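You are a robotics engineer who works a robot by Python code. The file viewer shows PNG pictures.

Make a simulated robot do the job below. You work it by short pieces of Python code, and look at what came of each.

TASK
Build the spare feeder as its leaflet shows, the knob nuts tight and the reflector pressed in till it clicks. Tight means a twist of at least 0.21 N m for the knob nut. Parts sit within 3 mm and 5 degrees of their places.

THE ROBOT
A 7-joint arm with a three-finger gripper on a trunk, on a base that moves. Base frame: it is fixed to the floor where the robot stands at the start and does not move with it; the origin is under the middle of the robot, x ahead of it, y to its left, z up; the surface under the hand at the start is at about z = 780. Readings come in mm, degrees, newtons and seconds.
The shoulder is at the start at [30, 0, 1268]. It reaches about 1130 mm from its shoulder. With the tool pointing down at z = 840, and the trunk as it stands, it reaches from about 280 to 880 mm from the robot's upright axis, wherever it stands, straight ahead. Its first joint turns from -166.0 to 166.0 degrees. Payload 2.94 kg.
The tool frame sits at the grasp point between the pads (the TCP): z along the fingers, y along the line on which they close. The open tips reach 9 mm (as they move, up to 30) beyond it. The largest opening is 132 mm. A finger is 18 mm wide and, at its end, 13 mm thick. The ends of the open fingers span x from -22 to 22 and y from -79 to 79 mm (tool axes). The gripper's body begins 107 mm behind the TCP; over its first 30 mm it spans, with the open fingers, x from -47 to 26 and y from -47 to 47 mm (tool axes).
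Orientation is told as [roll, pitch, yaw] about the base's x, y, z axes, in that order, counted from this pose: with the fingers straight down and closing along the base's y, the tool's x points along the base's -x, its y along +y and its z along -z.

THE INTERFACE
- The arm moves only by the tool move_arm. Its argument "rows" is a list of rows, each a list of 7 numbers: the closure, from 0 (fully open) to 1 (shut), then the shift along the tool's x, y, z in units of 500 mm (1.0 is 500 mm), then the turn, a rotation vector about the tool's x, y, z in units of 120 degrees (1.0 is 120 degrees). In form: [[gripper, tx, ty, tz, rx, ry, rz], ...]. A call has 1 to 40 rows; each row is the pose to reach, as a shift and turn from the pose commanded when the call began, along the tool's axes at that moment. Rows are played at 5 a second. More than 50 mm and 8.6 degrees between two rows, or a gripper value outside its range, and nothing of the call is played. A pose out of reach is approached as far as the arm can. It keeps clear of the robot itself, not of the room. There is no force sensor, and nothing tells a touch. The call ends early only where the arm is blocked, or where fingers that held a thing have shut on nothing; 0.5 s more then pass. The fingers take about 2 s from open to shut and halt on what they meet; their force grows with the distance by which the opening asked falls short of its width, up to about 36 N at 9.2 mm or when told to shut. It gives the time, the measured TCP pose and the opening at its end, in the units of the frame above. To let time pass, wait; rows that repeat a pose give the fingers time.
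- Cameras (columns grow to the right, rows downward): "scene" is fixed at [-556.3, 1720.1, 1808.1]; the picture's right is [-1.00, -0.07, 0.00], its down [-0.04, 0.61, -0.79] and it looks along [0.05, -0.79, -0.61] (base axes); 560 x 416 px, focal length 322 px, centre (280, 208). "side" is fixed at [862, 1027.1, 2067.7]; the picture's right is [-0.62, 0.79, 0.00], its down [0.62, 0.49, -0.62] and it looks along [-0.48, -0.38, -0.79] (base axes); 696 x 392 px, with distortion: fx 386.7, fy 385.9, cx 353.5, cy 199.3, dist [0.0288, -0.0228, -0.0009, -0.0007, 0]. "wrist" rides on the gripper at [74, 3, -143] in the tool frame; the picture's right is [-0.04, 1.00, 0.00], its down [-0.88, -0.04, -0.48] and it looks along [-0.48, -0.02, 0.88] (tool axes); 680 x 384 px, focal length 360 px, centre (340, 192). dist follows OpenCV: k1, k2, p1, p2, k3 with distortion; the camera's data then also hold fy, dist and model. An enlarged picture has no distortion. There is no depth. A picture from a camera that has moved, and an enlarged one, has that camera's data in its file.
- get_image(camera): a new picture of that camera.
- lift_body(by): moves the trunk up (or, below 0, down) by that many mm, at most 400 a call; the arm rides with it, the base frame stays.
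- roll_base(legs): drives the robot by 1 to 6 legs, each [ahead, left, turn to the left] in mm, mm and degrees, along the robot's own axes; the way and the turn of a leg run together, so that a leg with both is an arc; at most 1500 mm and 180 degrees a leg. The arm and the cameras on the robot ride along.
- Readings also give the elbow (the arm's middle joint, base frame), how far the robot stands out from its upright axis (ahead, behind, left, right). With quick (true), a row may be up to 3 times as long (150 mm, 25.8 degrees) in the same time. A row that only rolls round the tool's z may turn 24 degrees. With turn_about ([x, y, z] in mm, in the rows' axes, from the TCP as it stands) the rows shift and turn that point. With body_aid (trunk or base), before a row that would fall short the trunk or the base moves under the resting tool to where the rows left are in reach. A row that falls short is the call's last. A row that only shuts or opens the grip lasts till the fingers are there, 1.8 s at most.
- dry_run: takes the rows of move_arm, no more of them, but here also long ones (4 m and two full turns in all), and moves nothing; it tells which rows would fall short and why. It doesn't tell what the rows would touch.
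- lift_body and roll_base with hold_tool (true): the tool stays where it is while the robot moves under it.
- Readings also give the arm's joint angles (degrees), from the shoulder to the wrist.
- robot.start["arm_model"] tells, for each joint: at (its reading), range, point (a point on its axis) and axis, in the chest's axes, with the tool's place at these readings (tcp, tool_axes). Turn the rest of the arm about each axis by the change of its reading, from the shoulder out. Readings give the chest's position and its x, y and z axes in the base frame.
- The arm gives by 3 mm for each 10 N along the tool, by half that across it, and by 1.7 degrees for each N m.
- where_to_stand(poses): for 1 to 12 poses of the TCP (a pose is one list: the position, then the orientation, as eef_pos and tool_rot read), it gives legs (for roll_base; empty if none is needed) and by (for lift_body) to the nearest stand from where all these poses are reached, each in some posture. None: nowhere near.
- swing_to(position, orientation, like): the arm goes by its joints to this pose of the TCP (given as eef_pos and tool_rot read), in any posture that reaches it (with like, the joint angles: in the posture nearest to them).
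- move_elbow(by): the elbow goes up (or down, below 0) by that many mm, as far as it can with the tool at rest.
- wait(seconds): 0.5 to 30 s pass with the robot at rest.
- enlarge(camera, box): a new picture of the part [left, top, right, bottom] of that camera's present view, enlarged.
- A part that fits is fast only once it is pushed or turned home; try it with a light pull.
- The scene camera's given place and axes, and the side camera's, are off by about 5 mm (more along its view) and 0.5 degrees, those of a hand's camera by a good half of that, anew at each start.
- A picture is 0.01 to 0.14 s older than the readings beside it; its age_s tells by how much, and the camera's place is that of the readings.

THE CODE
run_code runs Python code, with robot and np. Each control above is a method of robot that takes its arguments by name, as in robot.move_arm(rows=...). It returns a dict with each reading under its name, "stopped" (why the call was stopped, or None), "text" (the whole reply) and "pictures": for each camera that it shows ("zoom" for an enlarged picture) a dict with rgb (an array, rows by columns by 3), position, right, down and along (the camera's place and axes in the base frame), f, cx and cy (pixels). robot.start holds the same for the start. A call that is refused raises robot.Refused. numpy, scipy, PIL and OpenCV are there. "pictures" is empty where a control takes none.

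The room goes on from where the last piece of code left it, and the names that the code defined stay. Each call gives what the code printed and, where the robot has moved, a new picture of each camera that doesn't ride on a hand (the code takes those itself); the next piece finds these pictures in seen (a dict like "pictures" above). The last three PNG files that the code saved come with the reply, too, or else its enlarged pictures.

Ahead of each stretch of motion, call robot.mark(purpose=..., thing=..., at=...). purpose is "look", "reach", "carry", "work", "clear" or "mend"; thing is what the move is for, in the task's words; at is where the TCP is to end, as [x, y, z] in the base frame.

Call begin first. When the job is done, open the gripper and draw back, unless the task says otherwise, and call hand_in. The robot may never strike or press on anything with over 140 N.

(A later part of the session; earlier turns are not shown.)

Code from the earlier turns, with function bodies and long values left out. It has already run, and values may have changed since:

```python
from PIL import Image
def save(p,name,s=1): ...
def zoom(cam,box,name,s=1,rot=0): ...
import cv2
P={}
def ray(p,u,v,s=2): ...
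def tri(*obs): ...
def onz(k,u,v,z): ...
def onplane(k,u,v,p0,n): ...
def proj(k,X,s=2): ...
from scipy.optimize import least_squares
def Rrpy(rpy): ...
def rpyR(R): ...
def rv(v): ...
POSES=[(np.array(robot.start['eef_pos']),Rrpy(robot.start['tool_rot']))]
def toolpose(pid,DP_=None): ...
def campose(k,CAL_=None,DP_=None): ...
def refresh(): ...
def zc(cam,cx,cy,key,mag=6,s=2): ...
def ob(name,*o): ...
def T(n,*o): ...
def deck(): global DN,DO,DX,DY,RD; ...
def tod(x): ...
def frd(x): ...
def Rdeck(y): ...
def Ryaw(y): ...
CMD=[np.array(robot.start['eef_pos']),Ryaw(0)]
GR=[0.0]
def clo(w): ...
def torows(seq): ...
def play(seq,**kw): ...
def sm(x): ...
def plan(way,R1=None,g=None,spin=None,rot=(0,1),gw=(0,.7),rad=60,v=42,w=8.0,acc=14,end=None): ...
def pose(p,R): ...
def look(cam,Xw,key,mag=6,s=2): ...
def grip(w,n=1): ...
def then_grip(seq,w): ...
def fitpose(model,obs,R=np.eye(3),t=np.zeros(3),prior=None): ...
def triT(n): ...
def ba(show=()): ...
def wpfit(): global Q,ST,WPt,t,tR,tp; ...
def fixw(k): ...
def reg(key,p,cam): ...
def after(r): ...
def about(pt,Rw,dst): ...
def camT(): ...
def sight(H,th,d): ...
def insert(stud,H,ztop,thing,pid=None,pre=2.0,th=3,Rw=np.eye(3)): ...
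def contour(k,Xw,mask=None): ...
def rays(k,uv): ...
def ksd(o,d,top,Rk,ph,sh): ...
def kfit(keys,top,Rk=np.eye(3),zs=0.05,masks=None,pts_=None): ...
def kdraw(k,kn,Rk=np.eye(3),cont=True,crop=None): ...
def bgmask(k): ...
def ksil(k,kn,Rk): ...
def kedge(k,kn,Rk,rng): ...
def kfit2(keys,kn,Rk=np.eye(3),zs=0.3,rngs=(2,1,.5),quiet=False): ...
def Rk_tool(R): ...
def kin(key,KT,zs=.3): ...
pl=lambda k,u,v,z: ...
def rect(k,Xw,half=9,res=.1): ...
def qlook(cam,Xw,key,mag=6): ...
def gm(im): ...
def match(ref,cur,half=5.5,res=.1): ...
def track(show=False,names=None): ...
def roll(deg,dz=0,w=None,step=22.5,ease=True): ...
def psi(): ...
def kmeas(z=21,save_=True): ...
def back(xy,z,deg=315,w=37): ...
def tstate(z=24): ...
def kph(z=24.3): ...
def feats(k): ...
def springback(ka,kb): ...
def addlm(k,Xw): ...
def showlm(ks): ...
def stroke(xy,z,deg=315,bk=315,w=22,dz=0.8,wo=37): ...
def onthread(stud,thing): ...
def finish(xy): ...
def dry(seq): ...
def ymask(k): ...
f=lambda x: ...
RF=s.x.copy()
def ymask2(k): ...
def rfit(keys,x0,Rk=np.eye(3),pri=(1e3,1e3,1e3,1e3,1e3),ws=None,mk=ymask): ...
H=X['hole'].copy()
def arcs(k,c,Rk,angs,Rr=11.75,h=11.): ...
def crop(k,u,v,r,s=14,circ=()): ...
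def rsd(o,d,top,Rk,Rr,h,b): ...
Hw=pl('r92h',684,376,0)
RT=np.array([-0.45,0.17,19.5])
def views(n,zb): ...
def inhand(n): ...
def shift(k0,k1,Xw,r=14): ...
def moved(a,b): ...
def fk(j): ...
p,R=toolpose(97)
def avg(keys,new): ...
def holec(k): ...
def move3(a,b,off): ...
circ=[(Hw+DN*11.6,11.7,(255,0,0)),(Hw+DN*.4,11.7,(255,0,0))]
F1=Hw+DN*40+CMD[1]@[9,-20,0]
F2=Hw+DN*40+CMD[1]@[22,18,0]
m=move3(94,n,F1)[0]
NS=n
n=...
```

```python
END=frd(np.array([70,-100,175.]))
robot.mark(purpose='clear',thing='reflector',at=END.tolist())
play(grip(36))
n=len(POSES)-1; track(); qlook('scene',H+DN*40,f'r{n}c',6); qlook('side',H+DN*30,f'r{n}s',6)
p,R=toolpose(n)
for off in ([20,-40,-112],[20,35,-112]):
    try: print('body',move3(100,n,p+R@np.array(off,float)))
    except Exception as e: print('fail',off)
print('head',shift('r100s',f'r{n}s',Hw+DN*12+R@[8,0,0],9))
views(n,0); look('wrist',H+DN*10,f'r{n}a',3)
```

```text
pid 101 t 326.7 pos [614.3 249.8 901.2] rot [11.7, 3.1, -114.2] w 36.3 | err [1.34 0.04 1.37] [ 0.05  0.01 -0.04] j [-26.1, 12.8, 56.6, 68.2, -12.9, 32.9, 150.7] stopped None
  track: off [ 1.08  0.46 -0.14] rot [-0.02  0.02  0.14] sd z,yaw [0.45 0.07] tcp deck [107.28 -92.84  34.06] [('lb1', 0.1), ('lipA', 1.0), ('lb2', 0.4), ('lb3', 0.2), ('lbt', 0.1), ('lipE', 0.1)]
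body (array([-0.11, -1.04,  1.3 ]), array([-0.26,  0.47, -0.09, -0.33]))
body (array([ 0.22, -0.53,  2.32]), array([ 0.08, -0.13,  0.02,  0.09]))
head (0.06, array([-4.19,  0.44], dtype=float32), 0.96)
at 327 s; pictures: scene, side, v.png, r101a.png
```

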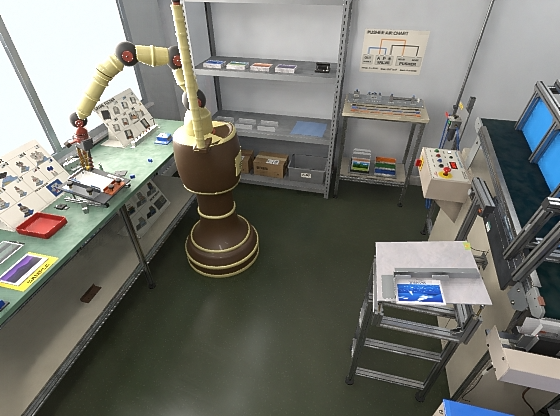

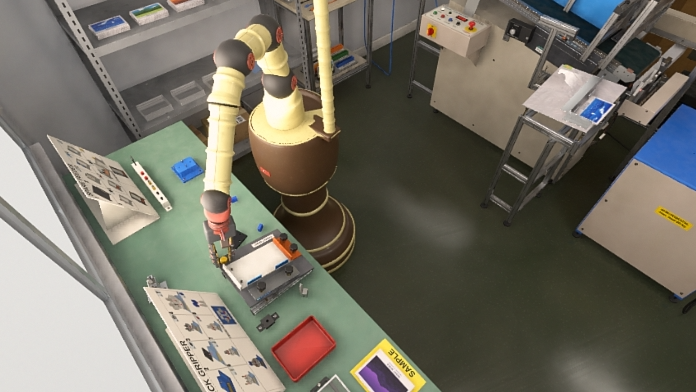

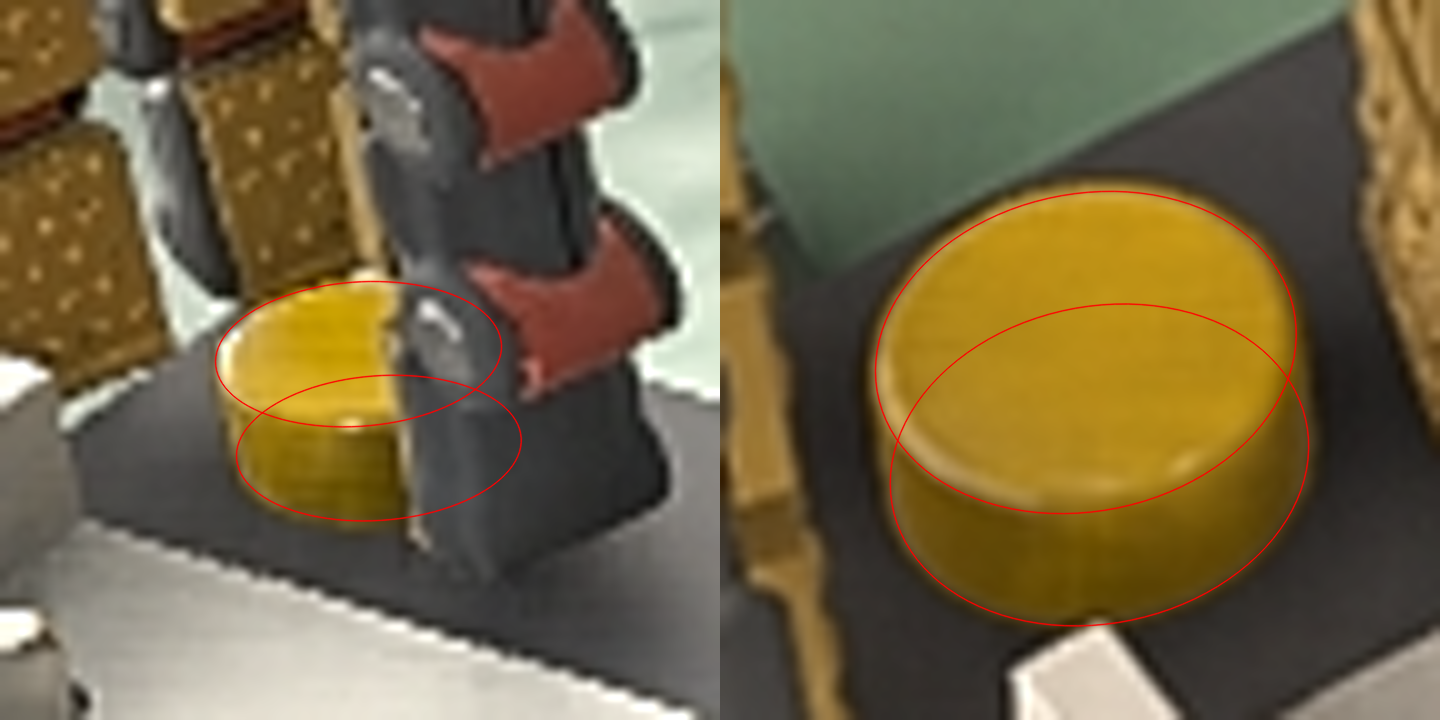

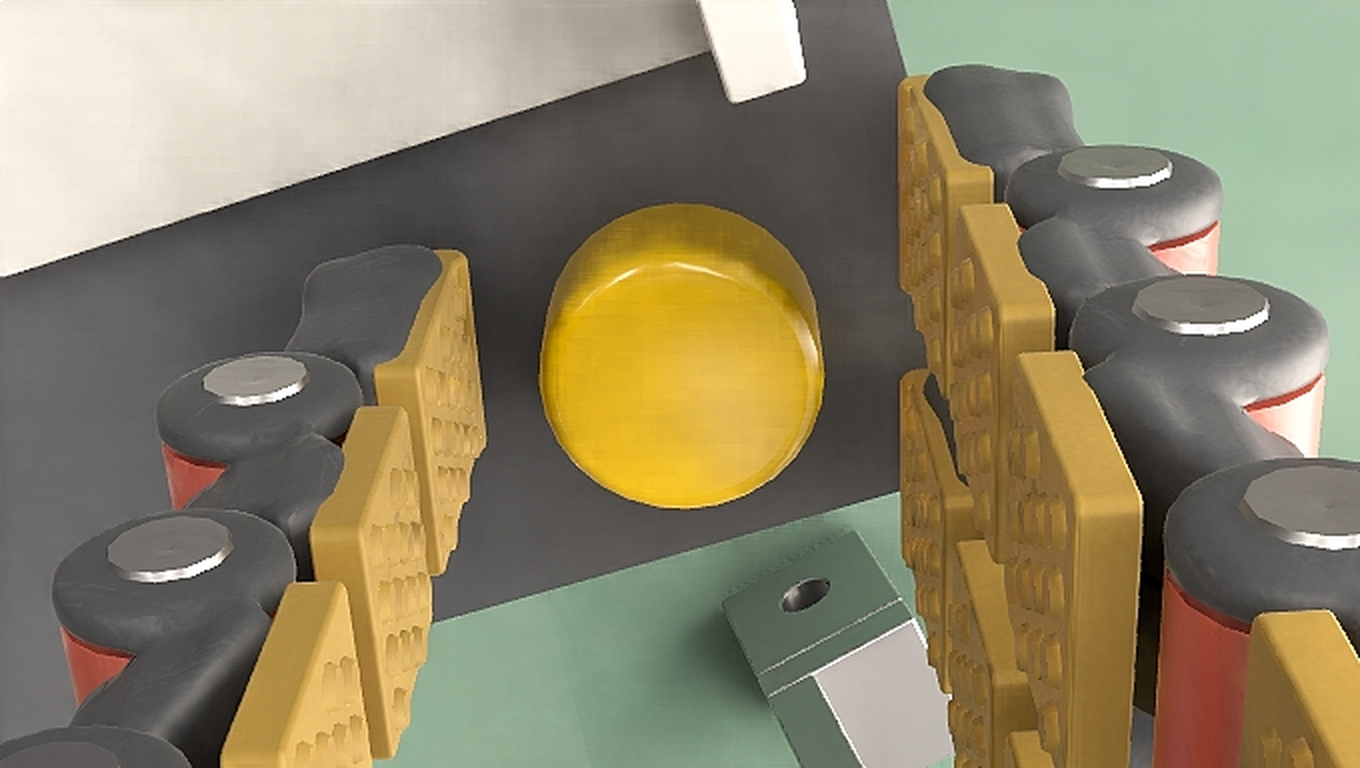

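```python
seq=plan([CMD[0]+DN*90,END],g=0.0,gw=(.5,1),rad=45); dry(seq)
play(seq)
n=len(POSES)-1; track()
look('side',frd(np.array([0,0,10.])),'fs',5); look('scene',frd(np.array([0,0,10.])),'fc',6); zc('scene',125,115,'fl',6)
```

```text
7 every row is in reach
pid 102 t 328.6 pos [ 549.5  254.7 1029.3] rot [11.9, 2.8, -114.0] w 109.0 | err [ 1.69  0.73 -0.6 ] [-0.31 -0.05  0.15] j [-29.7, -4.2, 53.6, 79.5, -11.8, 42.0, 152.2] stopped None
  track: off [ 0.84 -0.21 -1.76] rot [-0.1   0.1   0.31] sd z,yaw [0.28 0.06] tcp deck [  70.84 -100.21  173.24] [('cD', 1.5), ('lb1', 0.1), ('wp2', 0.2), ('lipA', 1.3), ('cA', 0.8), ('lb2', 0.3), ('lb3', 0.1), ('lbt', 0.1), ('lipE', 0.1)]
at 329 s; pictures: scene, side, fs.png, fc.png, fl.png
```

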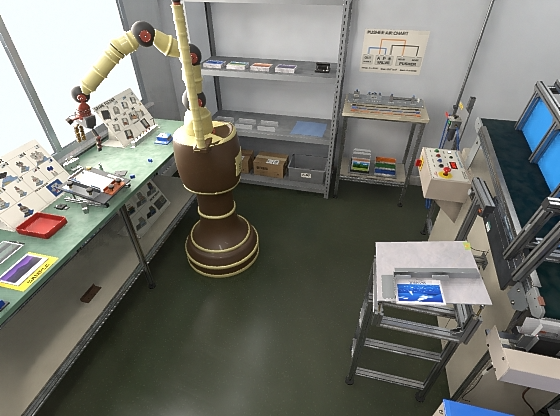

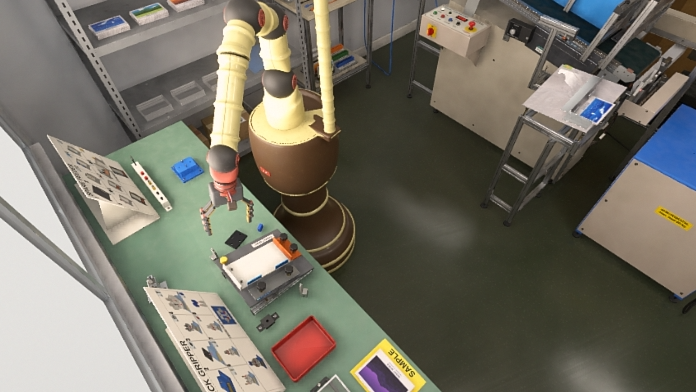

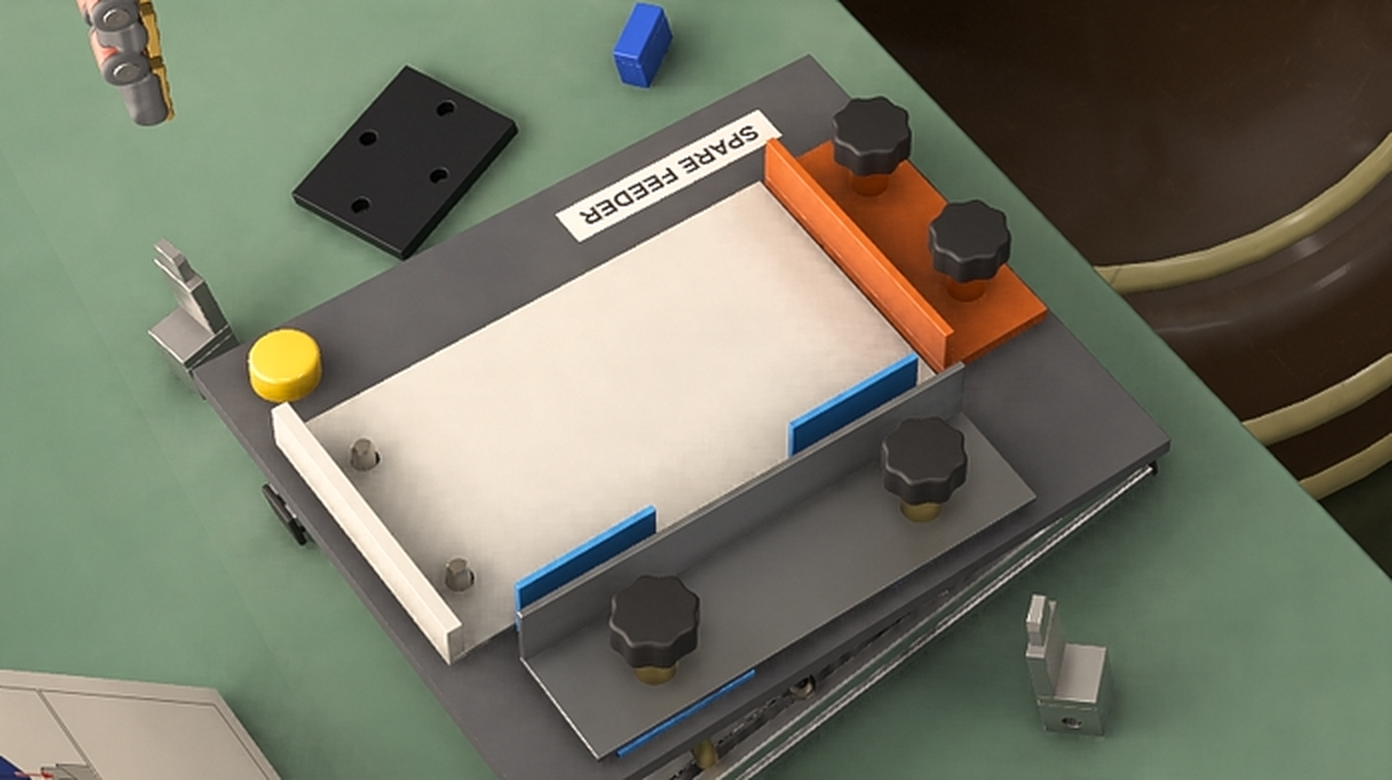

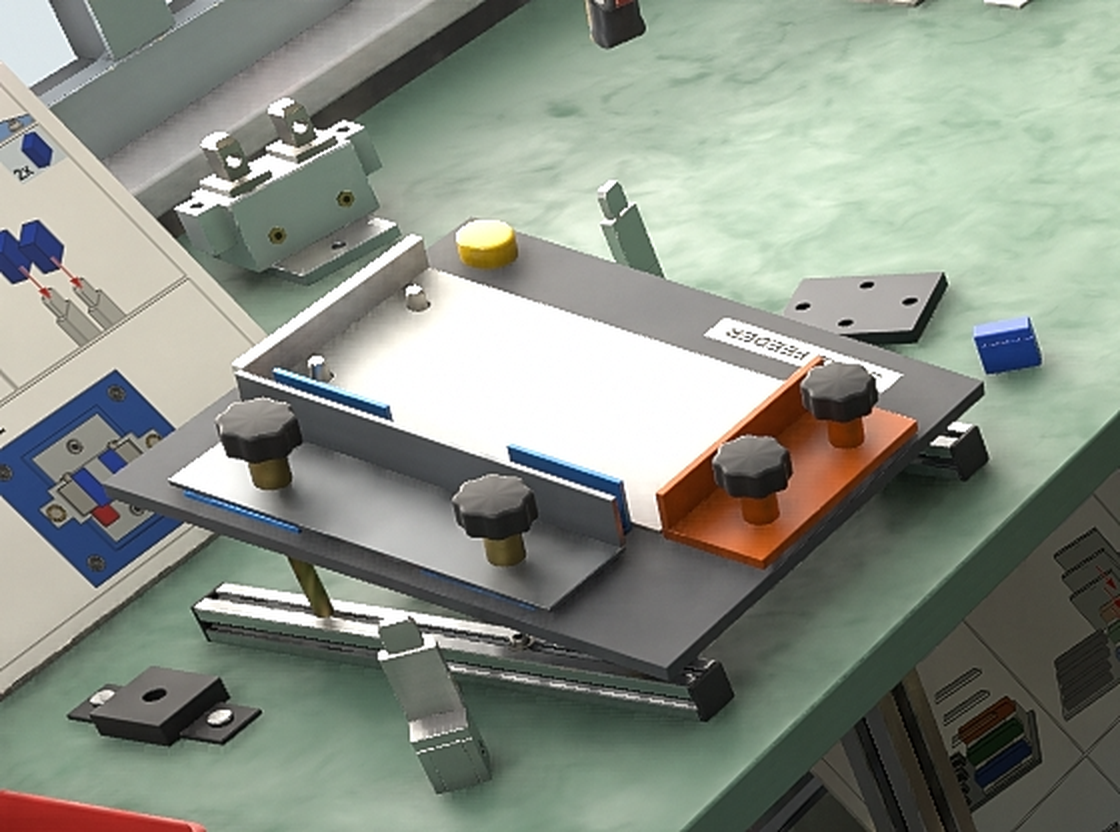

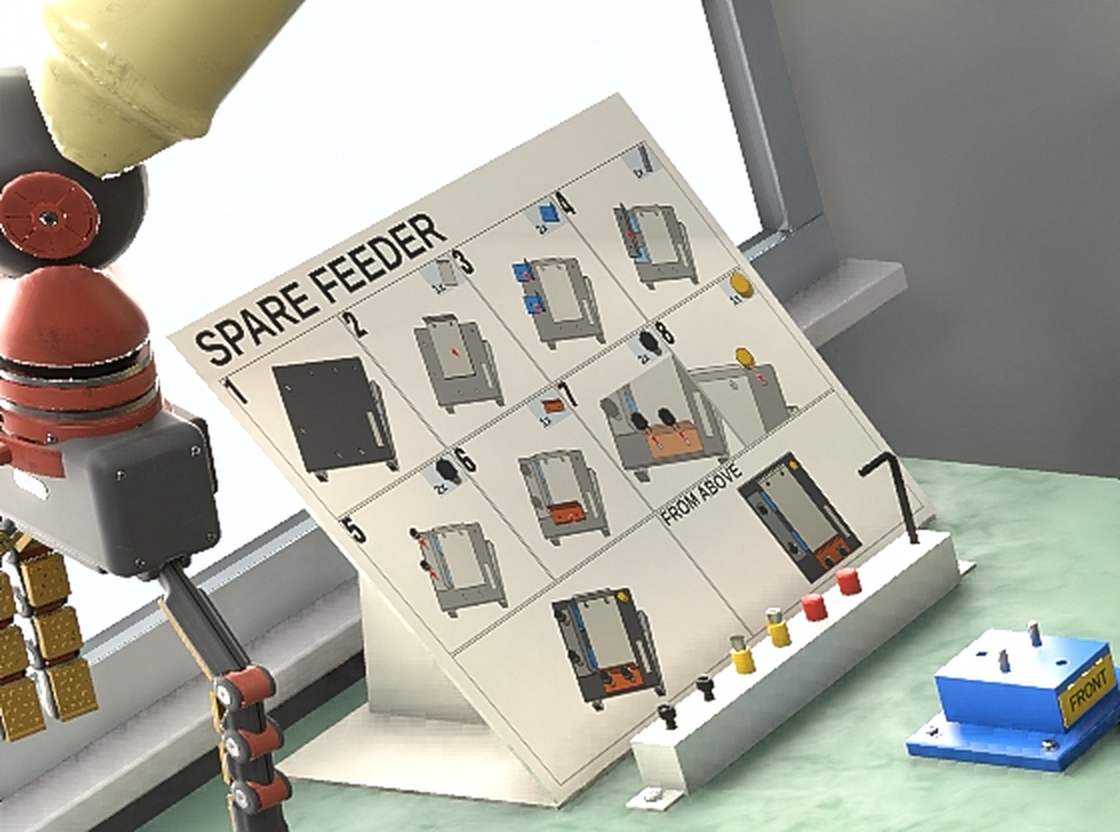

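```python
for c,k in (('wrist','fw6'),('side','fs6'),('scene','fc6')): qlook(c,Hw+DN*6,k,6)
Cs=[rays(k,contour(k,Hw+DN*6,(lambda a:(a[...,0]-a[...,2]>45)&(a[...,1]>.62*a[...,0]))(np.asarray(P[k]['rgb']).astype(float)))) for k in ('fw6','fs6','fc6')]
s=least_squares(lambda x:np.concatenate([rsd(o,d,x[:3],RD,x[3],12,1.2)/w for (o,d),w in zip(Cs,(.2,.3,.4))]),np.r_[Hw+DN*12,12],loss='soft_l1')
print('reflector top',tod(s.x[:3]),s.x[3],'hole',tod(Hw))
now=robot.get_image(camera='side'); print(now.get('width'))
a=np.asarray(robot.start['pictures']['side']['rgb']).astype('uint8')[110:392,40:440]; b=np.asarray(now['pictures']['side']['rgb']).astype('uint8')[110:392,40:440]
Image.fromarray(cv2.resize(np.hstack([a,b]),None,fx=2,fy=2,interpolation=cv2.INTER_CUBIC)).save('a.png')
```

```text
reflector top [106.44 -93.56  12.11] 11.998022076219149 hole [106.42 -93.74  -0.  ]
None
at 329 s; pictures: a.png
```

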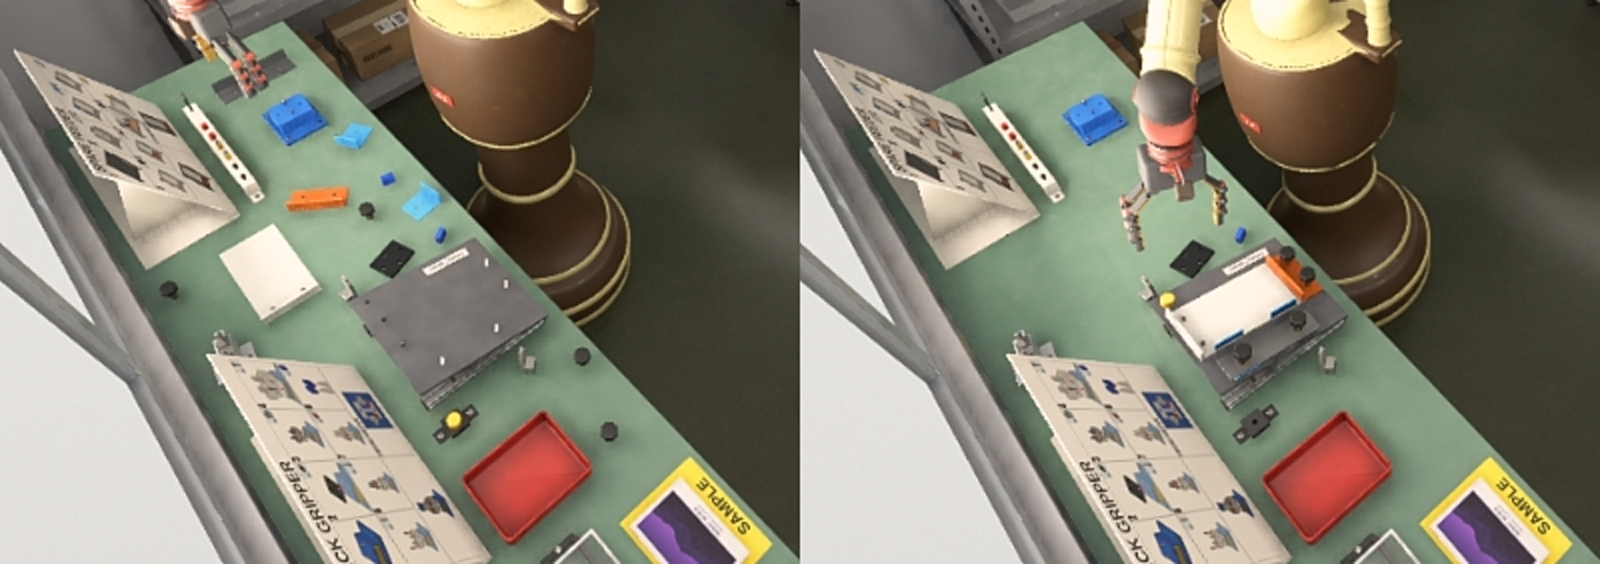

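Request:
hand_in()

```text
Handed in.
```

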